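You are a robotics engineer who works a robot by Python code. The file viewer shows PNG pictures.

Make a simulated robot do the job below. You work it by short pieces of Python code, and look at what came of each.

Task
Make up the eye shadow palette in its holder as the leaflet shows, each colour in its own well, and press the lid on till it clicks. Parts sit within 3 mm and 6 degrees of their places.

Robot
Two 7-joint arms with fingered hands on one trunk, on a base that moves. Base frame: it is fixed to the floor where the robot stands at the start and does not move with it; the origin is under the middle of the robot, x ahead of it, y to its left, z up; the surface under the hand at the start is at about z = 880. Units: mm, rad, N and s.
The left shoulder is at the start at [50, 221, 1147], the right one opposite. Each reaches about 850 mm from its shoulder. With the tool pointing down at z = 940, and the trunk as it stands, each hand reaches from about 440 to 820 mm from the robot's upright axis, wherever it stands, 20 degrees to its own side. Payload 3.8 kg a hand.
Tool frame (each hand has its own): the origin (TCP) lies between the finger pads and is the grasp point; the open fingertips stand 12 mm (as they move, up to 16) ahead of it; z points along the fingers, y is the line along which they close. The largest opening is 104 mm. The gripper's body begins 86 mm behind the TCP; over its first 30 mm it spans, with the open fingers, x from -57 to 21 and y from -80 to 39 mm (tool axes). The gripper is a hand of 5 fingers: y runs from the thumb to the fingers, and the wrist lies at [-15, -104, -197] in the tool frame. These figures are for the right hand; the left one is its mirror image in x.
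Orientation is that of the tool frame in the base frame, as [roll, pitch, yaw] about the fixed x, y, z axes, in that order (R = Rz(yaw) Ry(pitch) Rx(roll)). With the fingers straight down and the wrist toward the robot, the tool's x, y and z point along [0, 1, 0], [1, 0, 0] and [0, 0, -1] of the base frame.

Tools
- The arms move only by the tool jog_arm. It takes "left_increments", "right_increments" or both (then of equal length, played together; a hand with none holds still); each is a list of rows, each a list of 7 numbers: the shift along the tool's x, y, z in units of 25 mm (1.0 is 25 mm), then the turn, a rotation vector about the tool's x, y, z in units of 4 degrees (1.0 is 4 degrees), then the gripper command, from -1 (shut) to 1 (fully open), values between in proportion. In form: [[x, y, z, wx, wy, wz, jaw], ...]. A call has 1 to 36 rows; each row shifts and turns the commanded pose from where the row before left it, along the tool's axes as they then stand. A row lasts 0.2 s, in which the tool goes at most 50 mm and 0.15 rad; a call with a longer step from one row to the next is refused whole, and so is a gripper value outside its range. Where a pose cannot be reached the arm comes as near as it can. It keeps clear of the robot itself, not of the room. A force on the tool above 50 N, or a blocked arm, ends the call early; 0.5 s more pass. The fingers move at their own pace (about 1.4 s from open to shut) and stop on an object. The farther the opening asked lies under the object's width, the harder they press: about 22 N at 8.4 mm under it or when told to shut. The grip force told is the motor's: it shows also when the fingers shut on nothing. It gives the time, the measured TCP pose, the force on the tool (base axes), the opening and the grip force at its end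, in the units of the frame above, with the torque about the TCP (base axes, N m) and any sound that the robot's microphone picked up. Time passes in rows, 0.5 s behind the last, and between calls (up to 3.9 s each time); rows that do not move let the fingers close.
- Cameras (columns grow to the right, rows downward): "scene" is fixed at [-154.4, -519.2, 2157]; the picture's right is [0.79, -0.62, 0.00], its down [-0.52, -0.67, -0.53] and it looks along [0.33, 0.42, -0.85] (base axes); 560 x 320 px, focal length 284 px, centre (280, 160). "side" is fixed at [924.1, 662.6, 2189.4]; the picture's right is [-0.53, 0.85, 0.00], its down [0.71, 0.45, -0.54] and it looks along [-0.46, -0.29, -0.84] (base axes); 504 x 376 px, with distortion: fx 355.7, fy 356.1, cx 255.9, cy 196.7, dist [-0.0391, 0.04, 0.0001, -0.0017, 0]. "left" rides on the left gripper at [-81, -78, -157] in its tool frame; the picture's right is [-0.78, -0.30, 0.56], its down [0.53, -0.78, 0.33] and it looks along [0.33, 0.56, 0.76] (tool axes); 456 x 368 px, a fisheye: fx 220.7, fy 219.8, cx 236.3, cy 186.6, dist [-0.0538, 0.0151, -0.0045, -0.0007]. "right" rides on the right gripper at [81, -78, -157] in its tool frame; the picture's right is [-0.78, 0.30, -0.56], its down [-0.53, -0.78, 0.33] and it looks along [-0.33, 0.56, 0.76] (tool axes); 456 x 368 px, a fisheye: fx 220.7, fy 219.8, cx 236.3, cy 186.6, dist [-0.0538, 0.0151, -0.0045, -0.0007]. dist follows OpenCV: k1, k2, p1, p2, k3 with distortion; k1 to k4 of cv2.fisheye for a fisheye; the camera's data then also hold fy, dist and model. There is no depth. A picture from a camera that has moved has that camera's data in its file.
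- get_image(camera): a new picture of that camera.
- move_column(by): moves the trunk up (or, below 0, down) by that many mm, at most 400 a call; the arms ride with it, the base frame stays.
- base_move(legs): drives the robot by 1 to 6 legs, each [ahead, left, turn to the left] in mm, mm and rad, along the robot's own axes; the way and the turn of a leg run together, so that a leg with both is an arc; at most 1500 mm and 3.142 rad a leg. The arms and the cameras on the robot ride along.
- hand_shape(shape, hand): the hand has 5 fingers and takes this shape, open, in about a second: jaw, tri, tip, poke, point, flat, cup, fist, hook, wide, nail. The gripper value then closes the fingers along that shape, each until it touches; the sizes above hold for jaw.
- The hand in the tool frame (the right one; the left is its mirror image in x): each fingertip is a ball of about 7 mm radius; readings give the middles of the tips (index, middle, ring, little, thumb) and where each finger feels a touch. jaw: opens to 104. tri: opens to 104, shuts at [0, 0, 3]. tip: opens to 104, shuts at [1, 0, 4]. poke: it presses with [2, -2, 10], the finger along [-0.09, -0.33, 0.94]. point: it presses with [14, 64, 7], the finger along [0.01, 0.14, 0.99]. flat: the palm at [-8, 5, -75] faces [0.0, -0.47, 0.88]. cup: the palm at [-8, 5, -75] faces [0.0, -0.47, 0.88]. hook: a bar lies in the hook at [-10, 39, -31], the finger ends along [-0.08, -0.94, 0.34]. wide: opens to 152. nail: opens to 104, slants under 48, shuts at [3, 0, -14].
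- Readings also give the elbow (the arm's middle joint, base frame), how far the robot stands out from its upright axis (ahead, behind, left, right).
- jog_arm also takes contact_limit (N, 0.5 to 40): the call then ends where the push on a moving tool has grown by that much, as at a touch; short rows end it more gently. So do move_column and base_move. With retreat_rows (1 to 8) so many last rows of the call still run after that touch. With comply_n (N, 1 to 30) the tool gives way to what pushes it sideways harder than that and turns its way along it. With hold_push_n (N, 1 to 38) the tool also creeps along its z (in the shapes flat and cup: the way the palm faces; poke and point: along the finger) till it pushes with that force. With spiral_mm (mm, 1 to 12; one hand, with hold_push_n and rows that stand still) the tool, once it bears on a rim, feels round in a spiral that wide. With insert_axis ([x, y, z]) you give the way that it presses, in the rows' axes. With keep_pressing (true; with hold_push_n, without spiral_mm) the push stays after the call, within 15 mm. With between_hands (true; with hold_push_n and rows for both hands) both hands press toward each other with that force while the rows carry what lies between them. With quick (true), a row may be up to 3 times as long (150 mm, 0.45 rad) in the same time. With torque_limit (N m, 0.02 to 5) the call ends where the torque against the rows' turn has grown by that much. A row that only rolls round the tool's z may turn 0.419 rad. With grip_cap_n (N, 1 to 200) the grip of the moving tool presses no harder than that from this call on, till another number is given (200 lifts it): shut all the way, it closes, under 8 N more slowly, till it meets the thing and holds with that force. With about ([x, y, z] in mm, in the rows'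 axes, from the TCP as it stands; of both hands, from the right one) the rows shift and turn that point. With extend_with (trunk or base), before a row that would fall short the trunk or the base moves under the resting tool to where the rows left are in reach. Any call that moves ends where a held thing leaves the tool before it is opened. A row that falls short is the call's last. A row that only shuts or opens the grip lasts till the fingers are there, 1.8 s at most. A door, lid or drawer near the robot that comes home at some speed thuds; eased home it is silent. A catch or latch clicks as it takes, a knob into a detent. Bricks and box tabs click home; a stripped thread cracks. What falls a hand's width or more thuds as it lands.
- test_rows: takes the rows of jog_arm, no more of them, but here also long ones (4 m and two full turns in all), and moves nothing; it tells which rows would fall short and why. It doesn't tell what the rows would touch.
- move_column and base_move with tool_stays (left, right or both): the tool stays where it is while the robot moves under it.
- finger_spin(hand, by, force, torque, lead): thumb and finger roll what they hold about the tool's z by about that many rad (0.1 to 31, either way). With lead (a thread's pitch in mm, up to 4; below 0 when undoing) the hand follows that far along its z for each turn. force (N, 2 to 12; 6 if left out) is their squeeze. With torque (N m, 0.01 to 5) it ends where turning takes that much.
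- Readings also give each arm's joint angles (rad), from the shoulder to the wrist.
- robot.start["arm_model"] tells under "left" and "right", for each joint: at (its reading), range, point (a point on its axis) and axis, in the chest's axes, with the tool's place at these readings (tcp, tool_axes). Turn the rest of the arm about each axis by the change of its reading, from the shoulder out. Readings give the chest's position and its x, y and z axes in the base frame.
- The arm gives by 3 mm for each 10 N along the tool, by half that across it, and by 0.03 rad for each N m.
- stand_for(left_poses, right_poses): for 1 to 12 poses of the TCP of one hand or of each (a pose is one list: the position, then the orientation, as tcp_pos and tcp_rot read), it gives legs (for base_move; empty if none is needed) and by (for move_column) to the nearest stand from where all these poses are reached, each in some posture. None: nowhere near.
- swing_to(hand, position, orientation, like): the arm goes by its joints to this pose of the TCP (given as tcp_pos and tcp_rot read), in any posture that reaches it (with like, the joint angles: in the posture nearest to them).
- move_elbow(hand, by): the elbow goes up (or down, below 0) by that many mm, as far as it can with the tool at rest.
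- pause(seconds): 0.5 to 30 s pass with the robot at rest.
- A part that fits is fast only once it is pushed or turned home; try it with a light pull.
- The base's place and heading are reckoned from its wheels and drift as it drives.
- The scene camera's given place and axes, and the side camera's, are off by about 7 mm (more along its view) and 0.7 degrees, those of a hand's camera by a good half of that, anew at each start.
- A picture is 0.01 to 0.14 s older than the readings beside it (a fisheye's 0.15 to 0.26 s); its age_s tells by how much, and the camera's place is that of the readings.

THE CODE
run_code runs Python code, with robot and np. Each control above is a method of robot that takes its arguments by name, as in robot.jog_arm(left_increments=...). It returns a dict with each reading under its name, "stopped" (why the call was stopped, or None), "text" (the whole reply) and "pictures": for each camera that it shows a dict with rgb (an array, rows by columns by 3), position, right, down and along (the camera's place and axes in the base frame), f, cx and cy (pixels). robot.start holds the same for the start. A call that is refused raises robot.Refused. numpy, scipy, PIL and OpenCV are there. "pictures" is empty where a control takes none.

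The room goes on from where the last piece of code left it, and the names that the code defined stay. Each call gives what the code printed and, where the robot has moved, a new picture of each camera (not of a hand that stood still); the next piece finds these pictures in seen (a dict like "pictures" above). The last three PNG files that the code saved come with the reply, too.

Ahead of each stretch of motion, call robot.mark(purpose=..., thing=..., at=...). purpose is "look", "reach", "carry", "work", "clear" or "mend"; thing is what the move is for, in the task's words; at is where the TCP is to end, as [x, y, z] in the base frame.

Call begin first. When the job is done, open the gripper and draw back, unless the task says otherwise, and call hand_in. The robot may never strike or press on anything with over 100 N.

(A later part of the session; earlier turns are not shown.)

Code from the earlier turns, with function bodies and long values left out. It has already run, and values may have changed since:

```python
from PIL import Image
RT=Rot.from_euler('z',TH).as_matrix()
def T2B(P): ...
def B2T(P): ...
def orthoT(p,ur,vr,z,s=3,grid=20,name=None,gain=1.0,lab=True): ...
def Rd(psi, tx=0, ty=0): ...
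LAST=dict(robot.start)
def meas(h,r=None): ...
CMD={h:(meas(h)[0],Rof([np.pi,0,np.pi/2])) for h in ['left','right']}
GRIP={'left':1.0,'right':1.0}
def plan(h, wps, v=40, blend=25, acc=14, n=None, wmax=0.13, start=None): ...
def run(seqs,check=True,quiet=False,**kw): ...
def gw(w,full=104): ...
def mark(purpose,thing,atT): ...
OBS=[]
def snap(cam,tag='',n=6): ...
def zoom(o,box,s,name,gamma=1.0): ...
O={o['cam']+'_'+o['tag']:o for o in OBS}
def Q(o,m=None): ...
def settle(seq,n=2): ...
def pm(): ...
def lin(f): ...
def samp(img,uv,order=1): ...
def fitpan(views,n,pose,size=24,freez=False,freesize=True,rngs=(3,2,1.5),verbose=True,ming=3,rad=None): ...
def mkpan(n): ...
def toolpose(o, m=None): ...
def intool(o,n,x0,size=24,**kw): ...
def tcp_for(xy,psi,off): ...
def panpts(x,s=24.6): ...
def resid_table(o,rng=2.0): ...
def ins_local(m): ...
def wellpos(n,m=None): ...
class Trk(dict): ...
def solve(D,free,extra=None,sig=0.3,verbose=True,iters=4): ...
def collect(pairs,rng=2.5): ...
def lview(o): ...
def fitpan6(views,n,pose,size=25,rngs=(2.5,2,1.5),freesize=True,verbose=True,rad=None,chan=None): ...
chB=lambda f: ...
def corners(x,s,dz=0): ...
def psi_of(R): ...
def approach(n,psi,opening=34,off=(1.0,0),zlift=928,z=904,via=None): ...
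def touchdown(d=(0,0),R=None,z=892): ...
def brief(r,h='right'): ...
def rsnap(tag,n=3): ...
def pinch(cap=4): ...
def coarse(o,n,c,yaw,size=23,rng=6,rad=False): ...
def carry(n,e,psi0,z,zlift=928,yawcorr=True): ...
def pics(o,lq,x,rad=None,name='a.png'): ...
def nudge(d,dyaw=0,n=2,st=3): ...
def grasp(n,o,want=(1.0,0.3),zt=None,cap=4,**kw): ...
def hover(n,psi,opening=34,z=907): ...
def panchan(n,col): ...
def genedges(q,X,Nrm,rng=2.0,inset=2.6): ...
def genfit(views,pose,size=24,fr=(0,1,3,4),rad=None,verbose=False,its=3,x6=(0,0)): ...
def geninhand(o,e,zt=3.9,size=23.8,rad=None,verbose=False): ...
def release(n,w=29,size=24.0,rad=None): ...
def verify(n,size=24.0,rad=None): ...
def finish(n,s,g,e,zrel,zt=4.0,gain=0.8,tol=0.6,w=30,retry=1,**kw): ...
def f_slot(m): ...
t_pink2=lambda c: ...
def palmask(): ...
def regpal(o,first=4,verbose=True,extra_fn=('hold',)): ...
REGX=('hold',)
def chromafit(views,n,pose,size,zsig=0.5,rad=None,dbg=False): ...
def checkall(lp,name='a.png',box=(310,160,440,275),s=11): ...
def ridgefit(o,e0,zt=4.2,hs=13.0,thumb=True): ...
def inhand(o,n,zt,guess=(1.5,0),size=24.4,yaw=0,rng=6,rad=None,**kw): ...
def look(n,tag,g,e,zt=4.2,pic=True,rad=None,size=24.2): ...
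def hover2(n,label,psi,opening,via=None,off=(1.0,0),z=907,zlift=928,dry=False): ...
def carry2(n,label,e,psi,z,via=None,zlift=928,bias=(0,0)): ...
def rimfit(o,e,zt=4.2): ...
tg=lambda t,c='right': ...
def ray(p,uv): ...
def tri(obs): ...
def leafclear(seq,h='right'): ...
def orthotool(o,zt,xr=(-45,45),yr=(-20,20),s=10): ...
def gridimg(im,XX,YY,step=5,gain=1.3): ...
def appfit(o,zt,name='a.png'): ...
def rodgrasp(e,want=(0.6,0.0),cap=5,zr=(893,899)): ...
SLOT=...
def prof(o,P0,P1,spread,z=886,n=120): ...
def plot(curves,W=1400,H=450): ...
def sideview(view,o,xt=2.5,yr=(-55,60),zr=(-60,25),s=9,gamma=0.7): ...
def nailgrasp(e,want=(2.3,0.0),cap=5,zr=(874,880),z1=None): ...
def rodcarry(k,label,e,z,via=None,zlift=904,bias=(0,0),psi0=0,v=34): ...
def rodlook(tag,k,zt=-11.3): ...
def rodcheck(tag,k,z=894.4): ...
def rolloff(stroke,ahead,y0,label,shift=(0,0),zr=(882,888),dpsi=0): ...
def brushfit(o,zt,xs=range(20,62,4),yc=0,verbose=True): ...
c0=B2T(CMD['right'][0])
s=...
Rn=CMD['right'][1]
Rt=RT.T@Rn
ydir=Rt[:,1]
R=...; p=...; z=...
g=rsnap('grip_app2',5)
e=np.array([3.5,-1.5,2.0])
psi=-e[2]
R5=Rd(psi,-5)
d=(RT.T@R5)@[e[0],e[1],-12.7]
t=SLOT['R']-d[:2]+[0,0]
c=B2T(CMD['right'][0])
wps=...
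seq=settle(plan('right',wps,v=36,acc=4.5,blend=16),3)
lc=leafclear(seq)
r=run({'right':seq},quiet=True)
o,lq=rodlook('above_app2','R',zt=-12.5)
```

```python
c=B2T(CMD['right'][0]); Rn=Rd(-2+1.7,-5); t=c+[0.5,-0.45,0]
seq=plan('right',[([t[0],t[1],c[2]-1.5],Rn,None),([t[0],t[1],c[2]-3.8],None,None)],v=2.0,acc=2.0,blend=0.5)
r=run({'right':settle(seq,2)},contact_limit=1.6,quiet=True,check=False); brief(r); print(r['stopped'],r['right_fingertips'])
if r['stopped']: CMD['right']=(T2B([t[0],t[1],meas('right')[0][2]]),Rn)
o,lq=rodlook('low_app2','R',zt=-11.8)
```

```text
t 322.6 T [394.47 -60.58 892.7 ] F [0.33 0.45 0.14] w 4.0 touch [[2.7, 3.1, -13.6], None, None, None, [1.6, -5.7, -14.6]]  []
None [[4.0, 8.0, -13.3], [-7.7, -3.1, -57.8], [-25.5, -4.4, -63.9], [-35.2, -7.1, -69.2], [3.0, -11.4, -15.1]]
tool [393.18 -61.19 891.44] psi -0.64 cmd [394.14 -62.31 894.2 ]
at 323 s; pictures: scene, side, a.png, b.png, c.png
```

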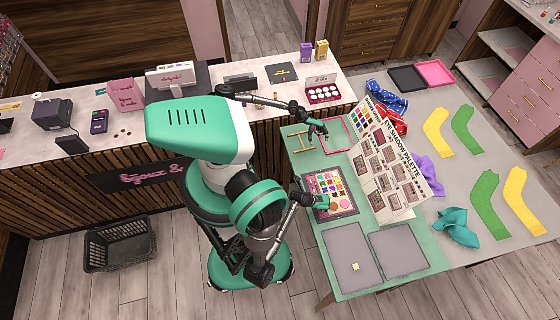

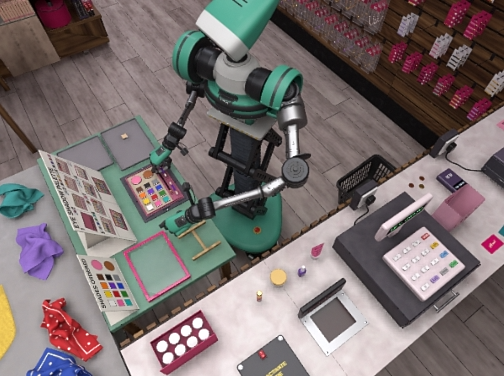

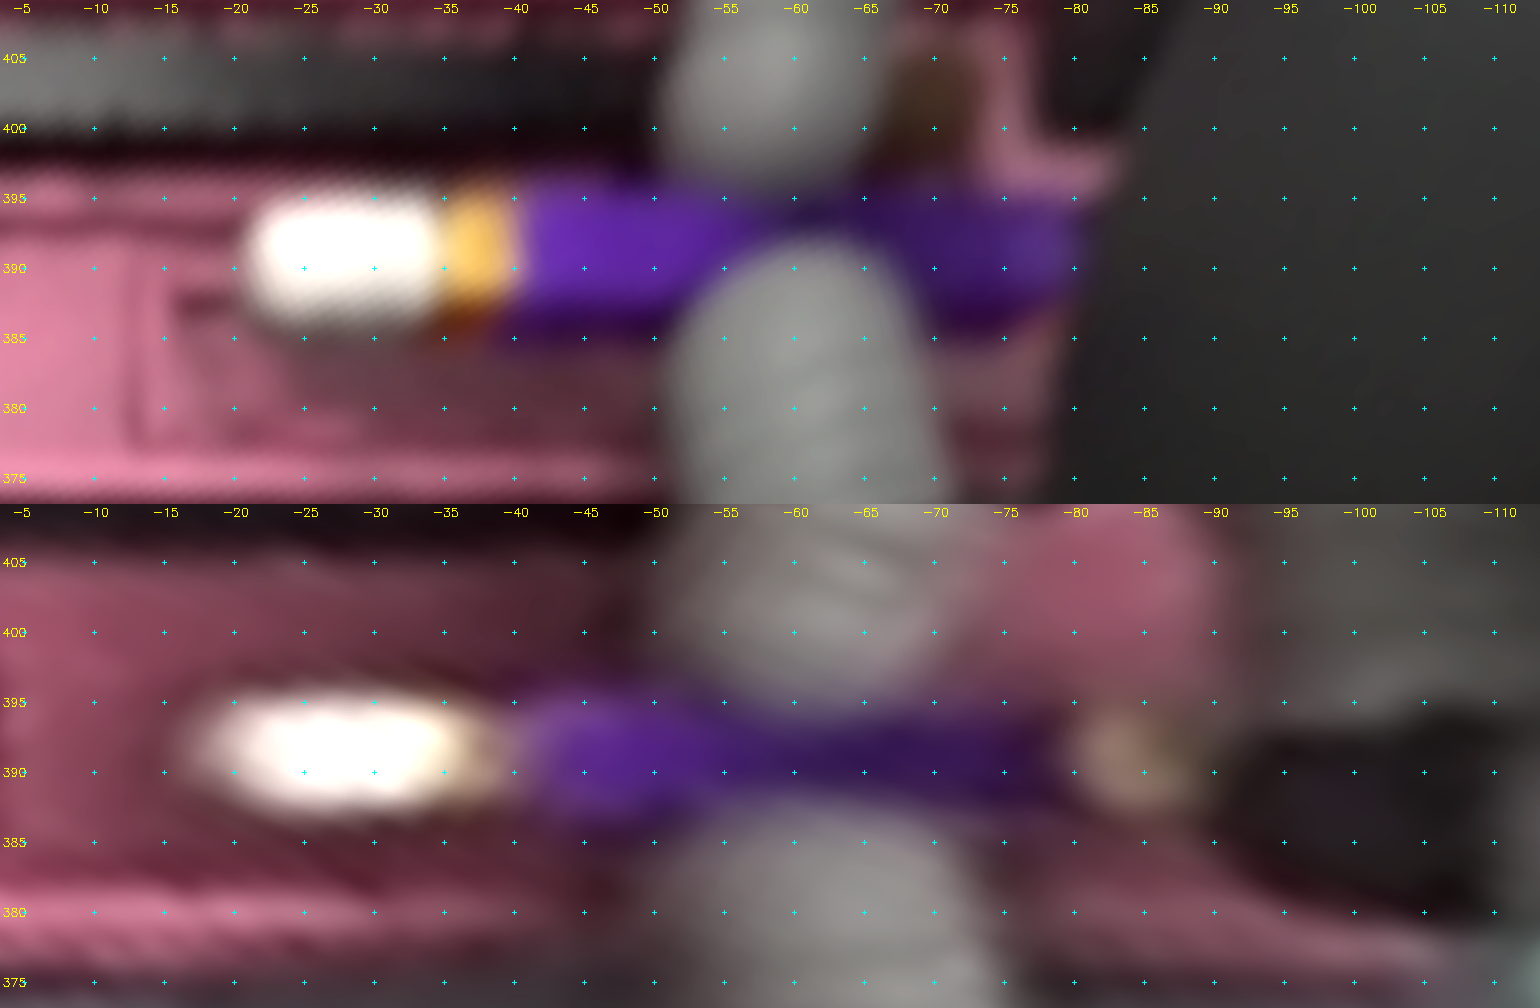

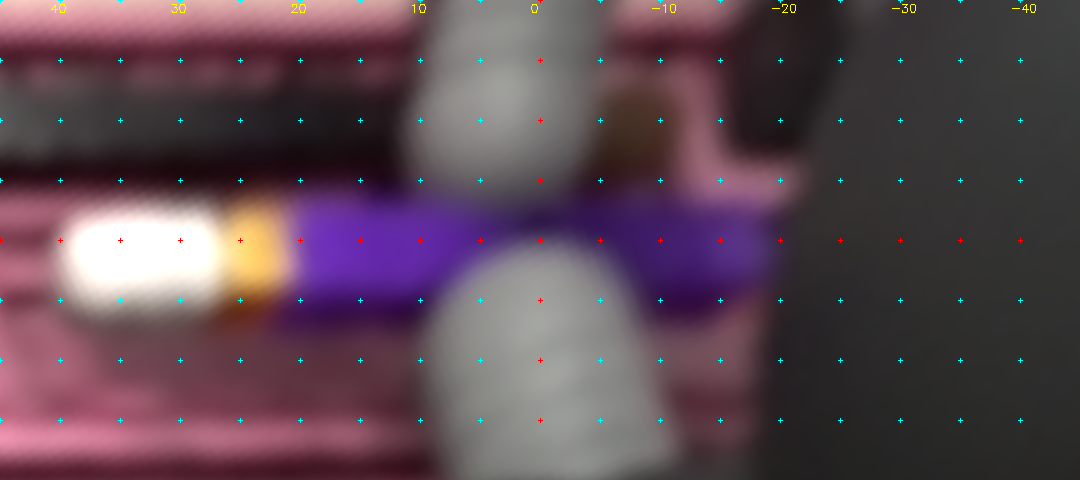

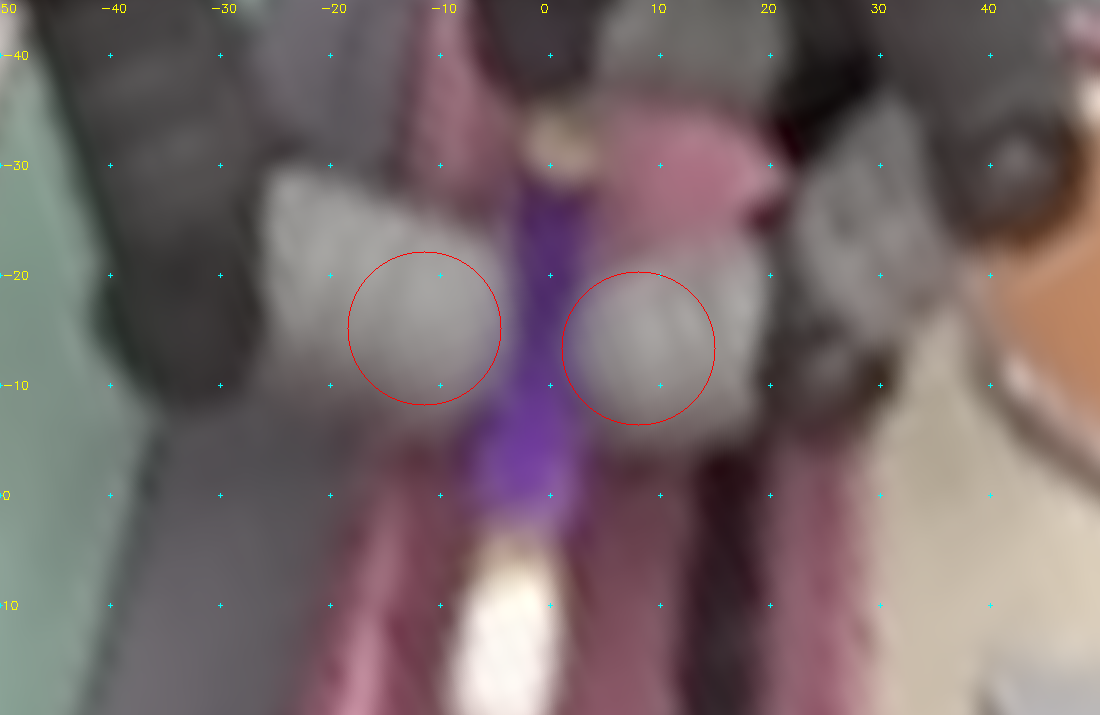

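```python
p,R=CMD['right']; r=run({'right':[(p,R,gw(11))]*3},check=False,quiet=True); brief(r); print(r['right_fingertips'])
o,lq=rodcheck('rel_app2','R')
Image.fromarray(np.vstack([orthoT(Q(x),(378,425),(-105,100),894.4,s=8.5,grid=5,gain=1.25) for x in (o,tg('rel_brush2'),lq)])).save('b.png')
```

```text
t 324.3 T [394.47 -60.58 892.8 ] F [-0.07  0.    0.12] w 10.9 touch None  []
[[2.5, 13.0, -13.3], [-8.8, -3.8, -46.7], [-25.3, -5.8, -57.7], [-36.3, -8.4, -62.0], [2.5, -13.8, -14.9]]
at 324 s; pictures: scene, right, side, a.png, b.png
```

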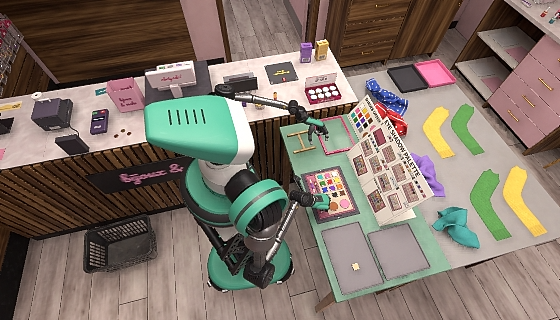

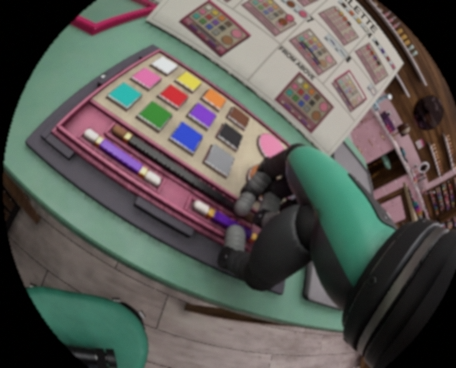

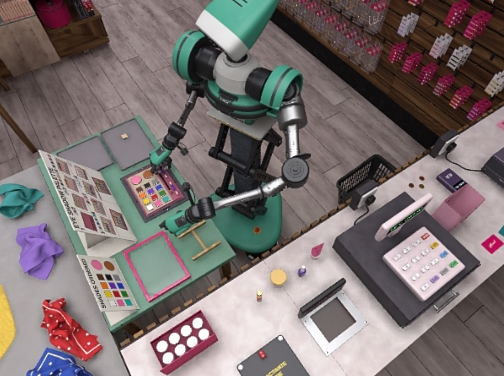

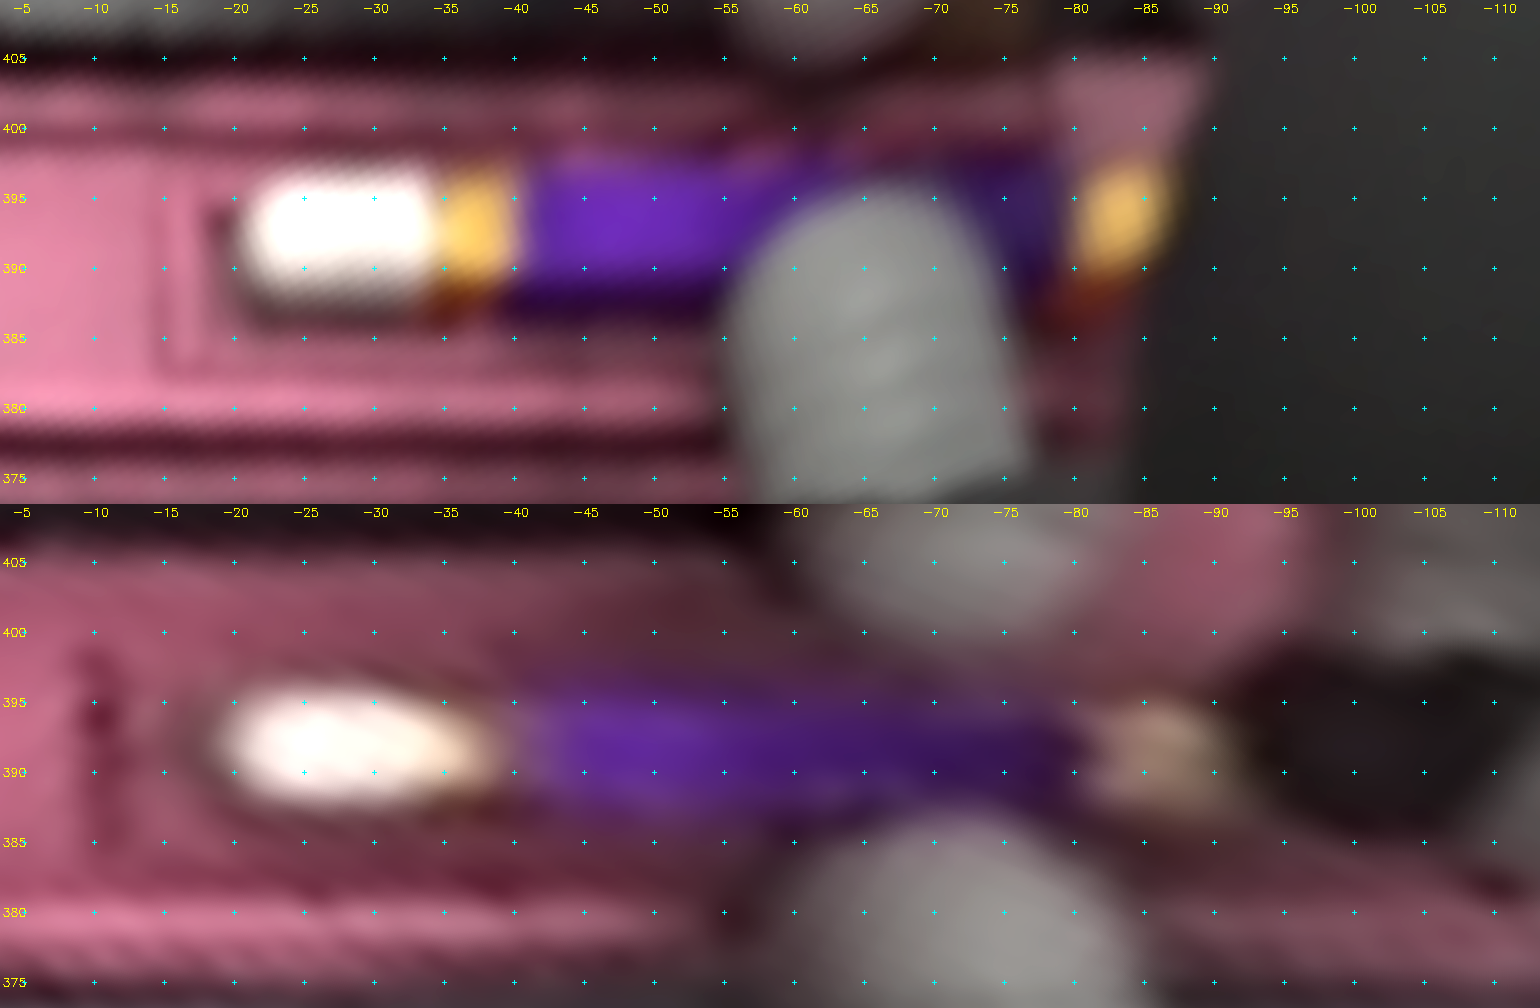

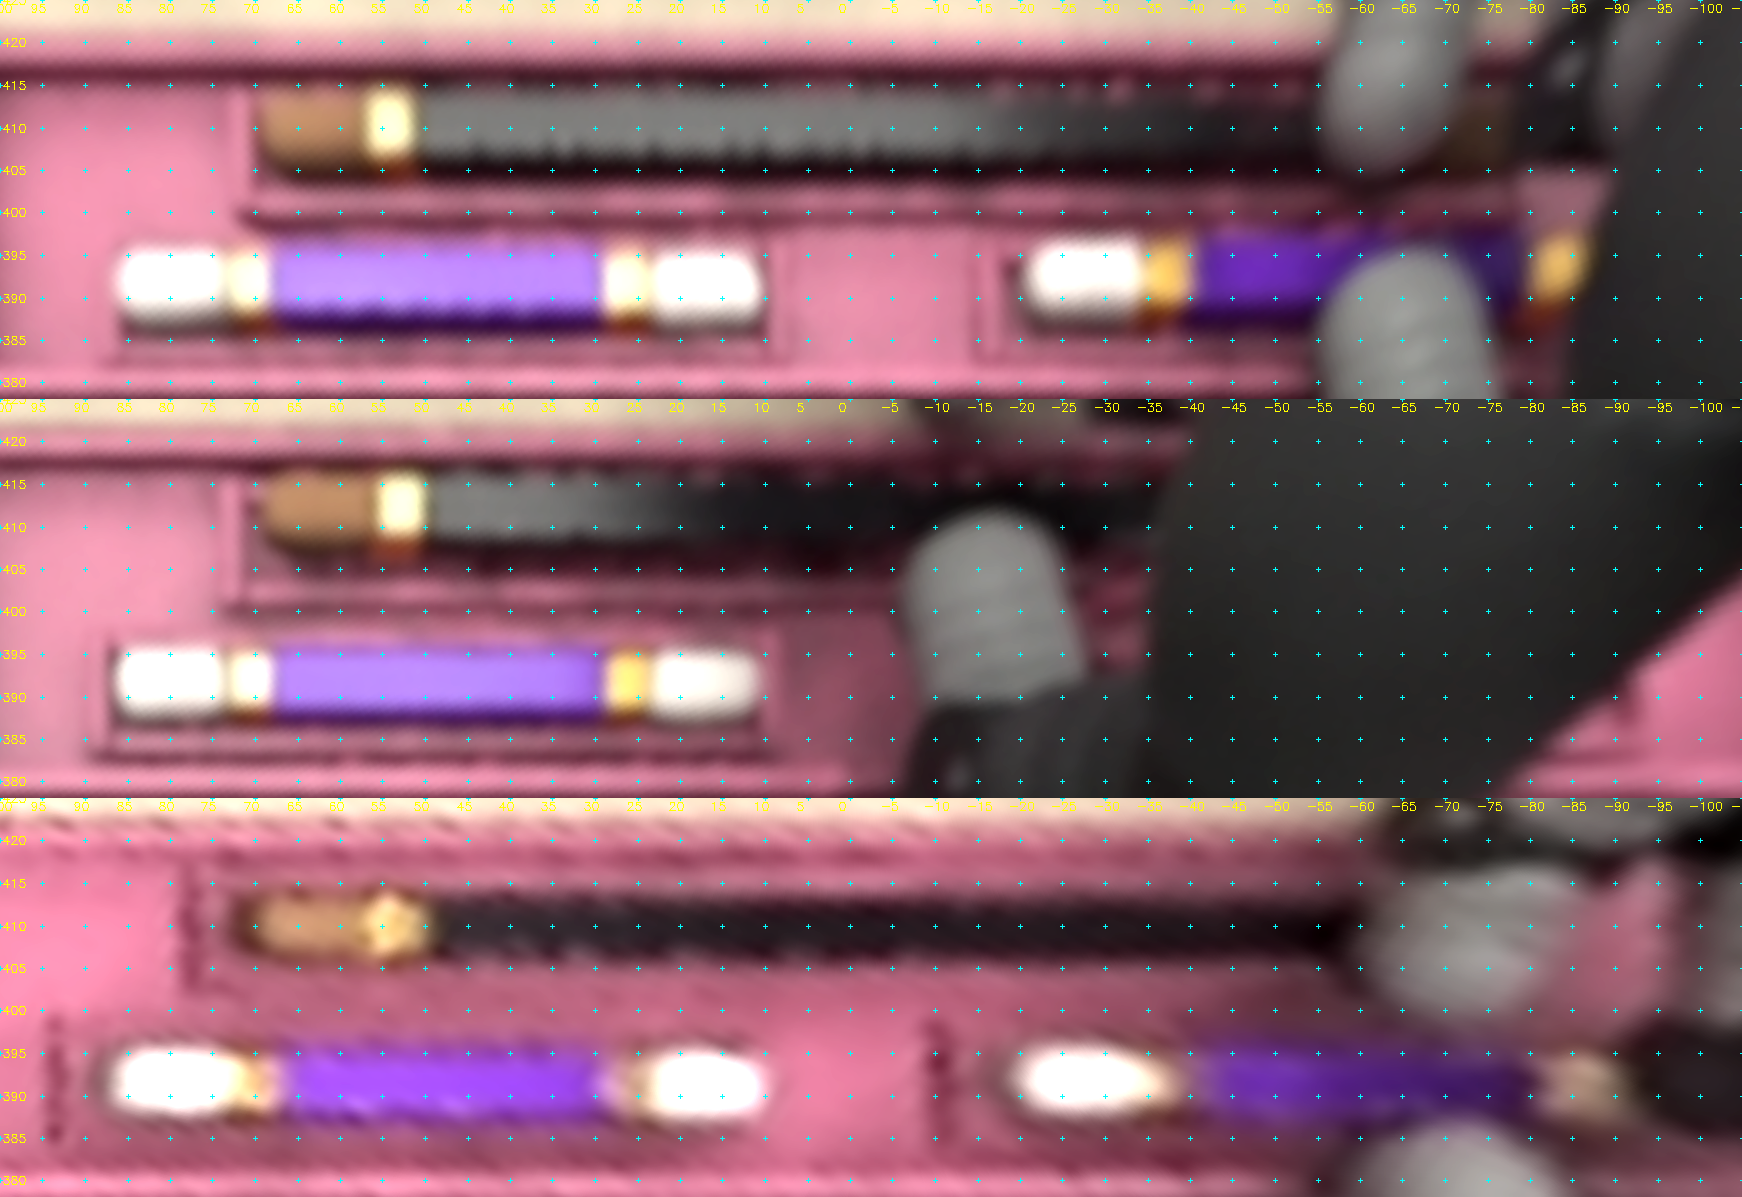

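```python
c=B2T(CMD['right'][0]); mark('clear','applicator',[c[0]+14,c[1]-22,925])
s=plan('right',[([c[0],c[1],908],None,None),([c[0]+14,c[1]-22,925],Rd(0),gw(40))],v=14,acc=5,blend=8)
s=[(p,R,GRIP['right'] if i<2 else g) for i,(p,R,g) in enumerate(s)]
r=run({'right':settle(s,3)},quiet=True); brief(r)
o=rsnap('tools',10)
for f in (5,3): regpal(o,f,False,REGX)
lq=snap('left','tools',16); lview(lq); sc=snap('scene','tools',8)
Image.fromarray(np.vstack([orthoT(Q(x),(378,425),(-110,100),894.4,s=8.5,grid=5,gain=1.2) for x in (o,lq)])).save('a.png')
```

```text
t 326.3 T [408.24 -82.04 923.4 ] F [-0.02 -0.1   0.02] w 39.5 touch None  []
at 326 s; pictures: scene, right, side, a.png
```

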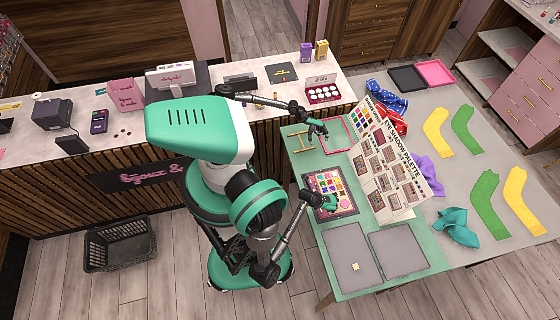

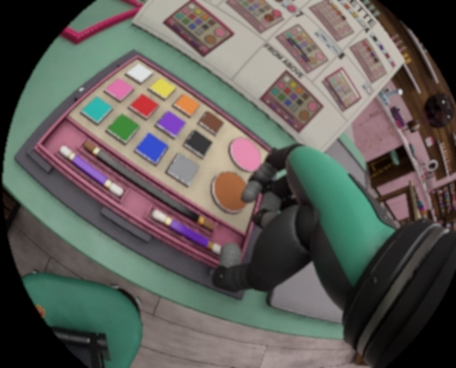

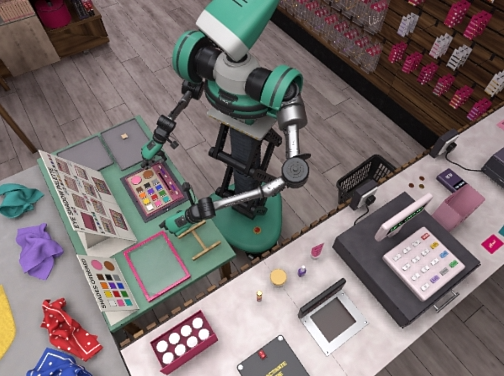

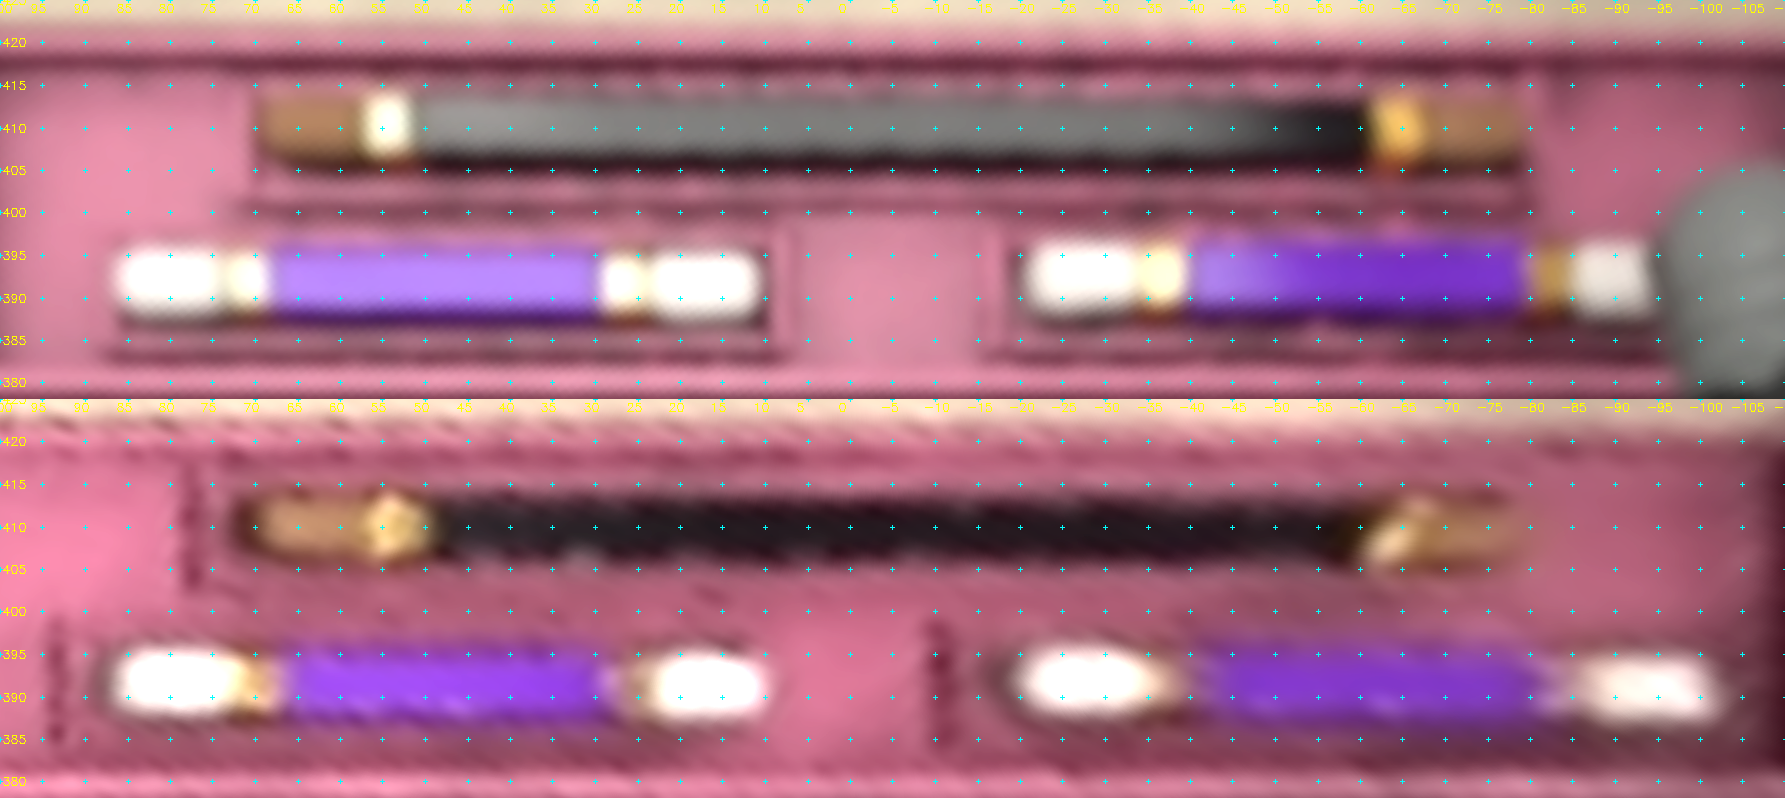

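```python
R5=Rd(0,-5); t=np.array([381.5,-64.5]); mark('mend','applicator',[t[0],t[1]+3,892])
s=plan('right',[([t[0]+1,t[1]-1,908],R5,gw(14)),([*t,900],None,None)],v=12,acc=5,blend=8); s=[(p,R,gw(14)) for p,R,g in s]
r=run({'right':s},quiet=True); brief(r)
r=run({'right':plan('right',[([*t,889],None,None)],v=2.3,acc=2.3)},contact_limit=1.8,quiet=True); brief(r)
z=meas('right')[0][2]; CMD['right']=(T2B([*t,z]),R5); print(z)
if r['stopped'] and r.get('right_touch') and r['right_touch'][0] is not None:
    p0,R=CMD['right']; seq=[(p0,R,GRIP['right'])]*2+[(p0+T2B([0,k,0]),R,GRIP['right']) for k in (1,2,3,3.5,3.5)]
    r=run({'right':seq},hold_push_n=3,quiet=True,check=False); brief(r)
o=rsnap('tools2',8)
for f in (5,3): regpal(o,f,False,REGX)
print(B2T(toolpose(o)[0])); lq=snap('left','tools2',16); lview(lq)
Image.fromarray(np.vstack([orthoT(Q(x),(378,425),(-110,100),894.4,s=8.5,grid=5,gain=1.2) for x in (o,lq)])).save('a.png')
```

```text
t 328.0 T [381.01 -63.04 896.1 ] F [0.42 1.28 0.7 ] w 13.7 touch None  []
t 329.5 T [381.59 -63.11 891.7 ] F [0.3  0.57 2.1 ] w 14.2 touch [[7.1, 9.1, -6.9], None, None, None, None] STOP []
891.7
t 331.3 T [383.52 -60.07 892.1 ] F [-0.11 -0.49  2.2 ] w 14.3 touch [[8.1, 10.3, -6.0], None, None, None, None]  []
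[381.33 -59.97 889.6 ]
at 331 s; pictures: scene, right, side, a.png
```

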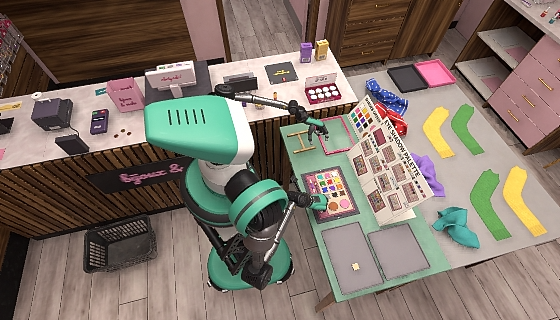

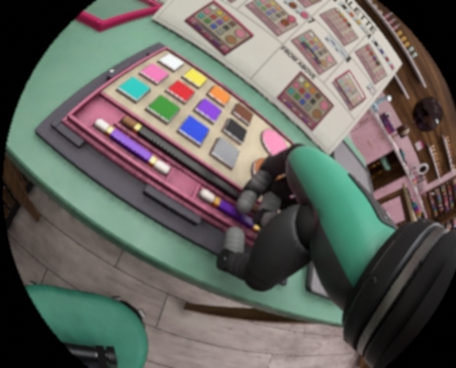

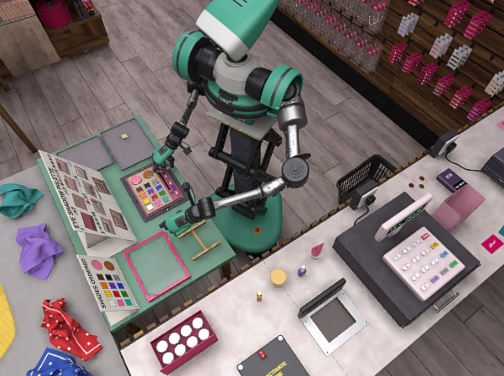

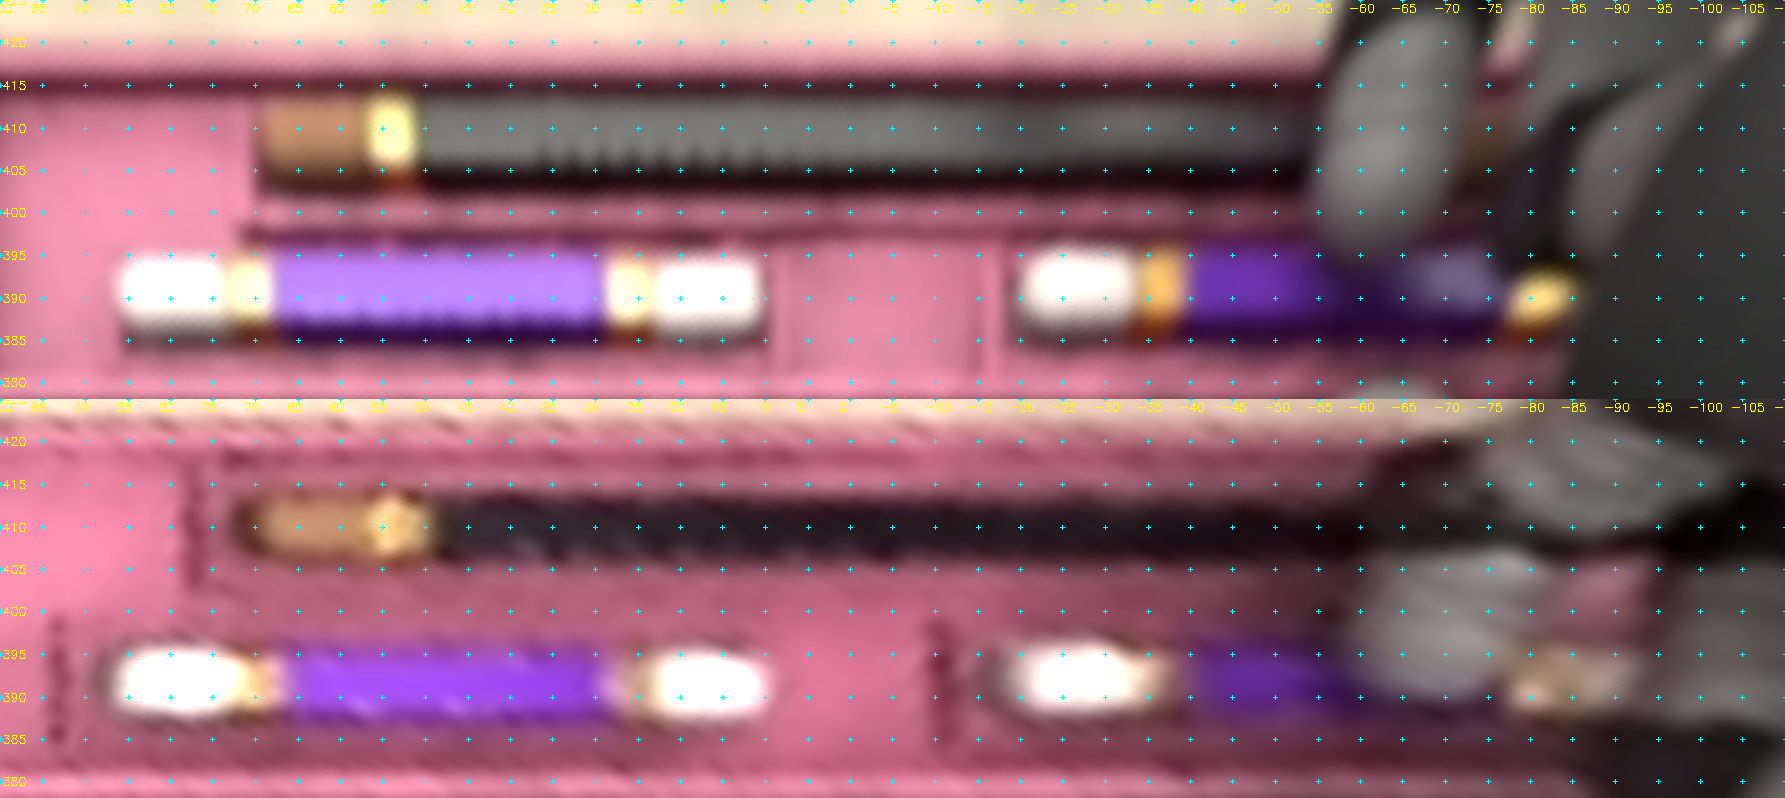

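```python
sc=snap('scene','lid',16); sd=snap('side','lid',16); lp=snap('left','lid',12); lview(lp)
zoom(sd,(100,190,280,350),7,'a.png'); zoom(sc,(265,80,385,175),11,'b.png'); zoom(O['left_start2'],(0,0,456,368),3,'c.png')
print([(o['id'],o['tag'],B2T(o['position'])) for o in OBS[:18] if o['cam']=='left'])
```

```text
[(0, 'start', array([ 437.57,   83.54, 1311.4 ])), (2, 'start2', array([ 437.56,   83.32, 1311.3 ])), (6, 'overinsert', array([ 385.65,  204.91, 1147.4 ])), (8, 'nearinsert', array([ 384.32,  205.2 , 1080.7 ])), (9, 'nearinsert2', array([ 384.32,  205.2 , 1080.7 ])), (10, 'gripinsert', array([ 386.45,  208.55, 1050.6 ])), (11, 'carryinsert', array([ 426.64,   72.68, 1097.6 ])), (12, 'carryinsert2', array([ 426.42,   72.91, 1097.7 ])), (13, 'insabove', array([ 443.23, -111.38, 1069.8 ])), (14, 'insdown', array([ 441.88, -112.53, 1059.3 ])), (17, 'park', array([ 401.57,  262.28, 1160.6 ]))]
at 331 s; pictures: a.png, b.png, c.png
```

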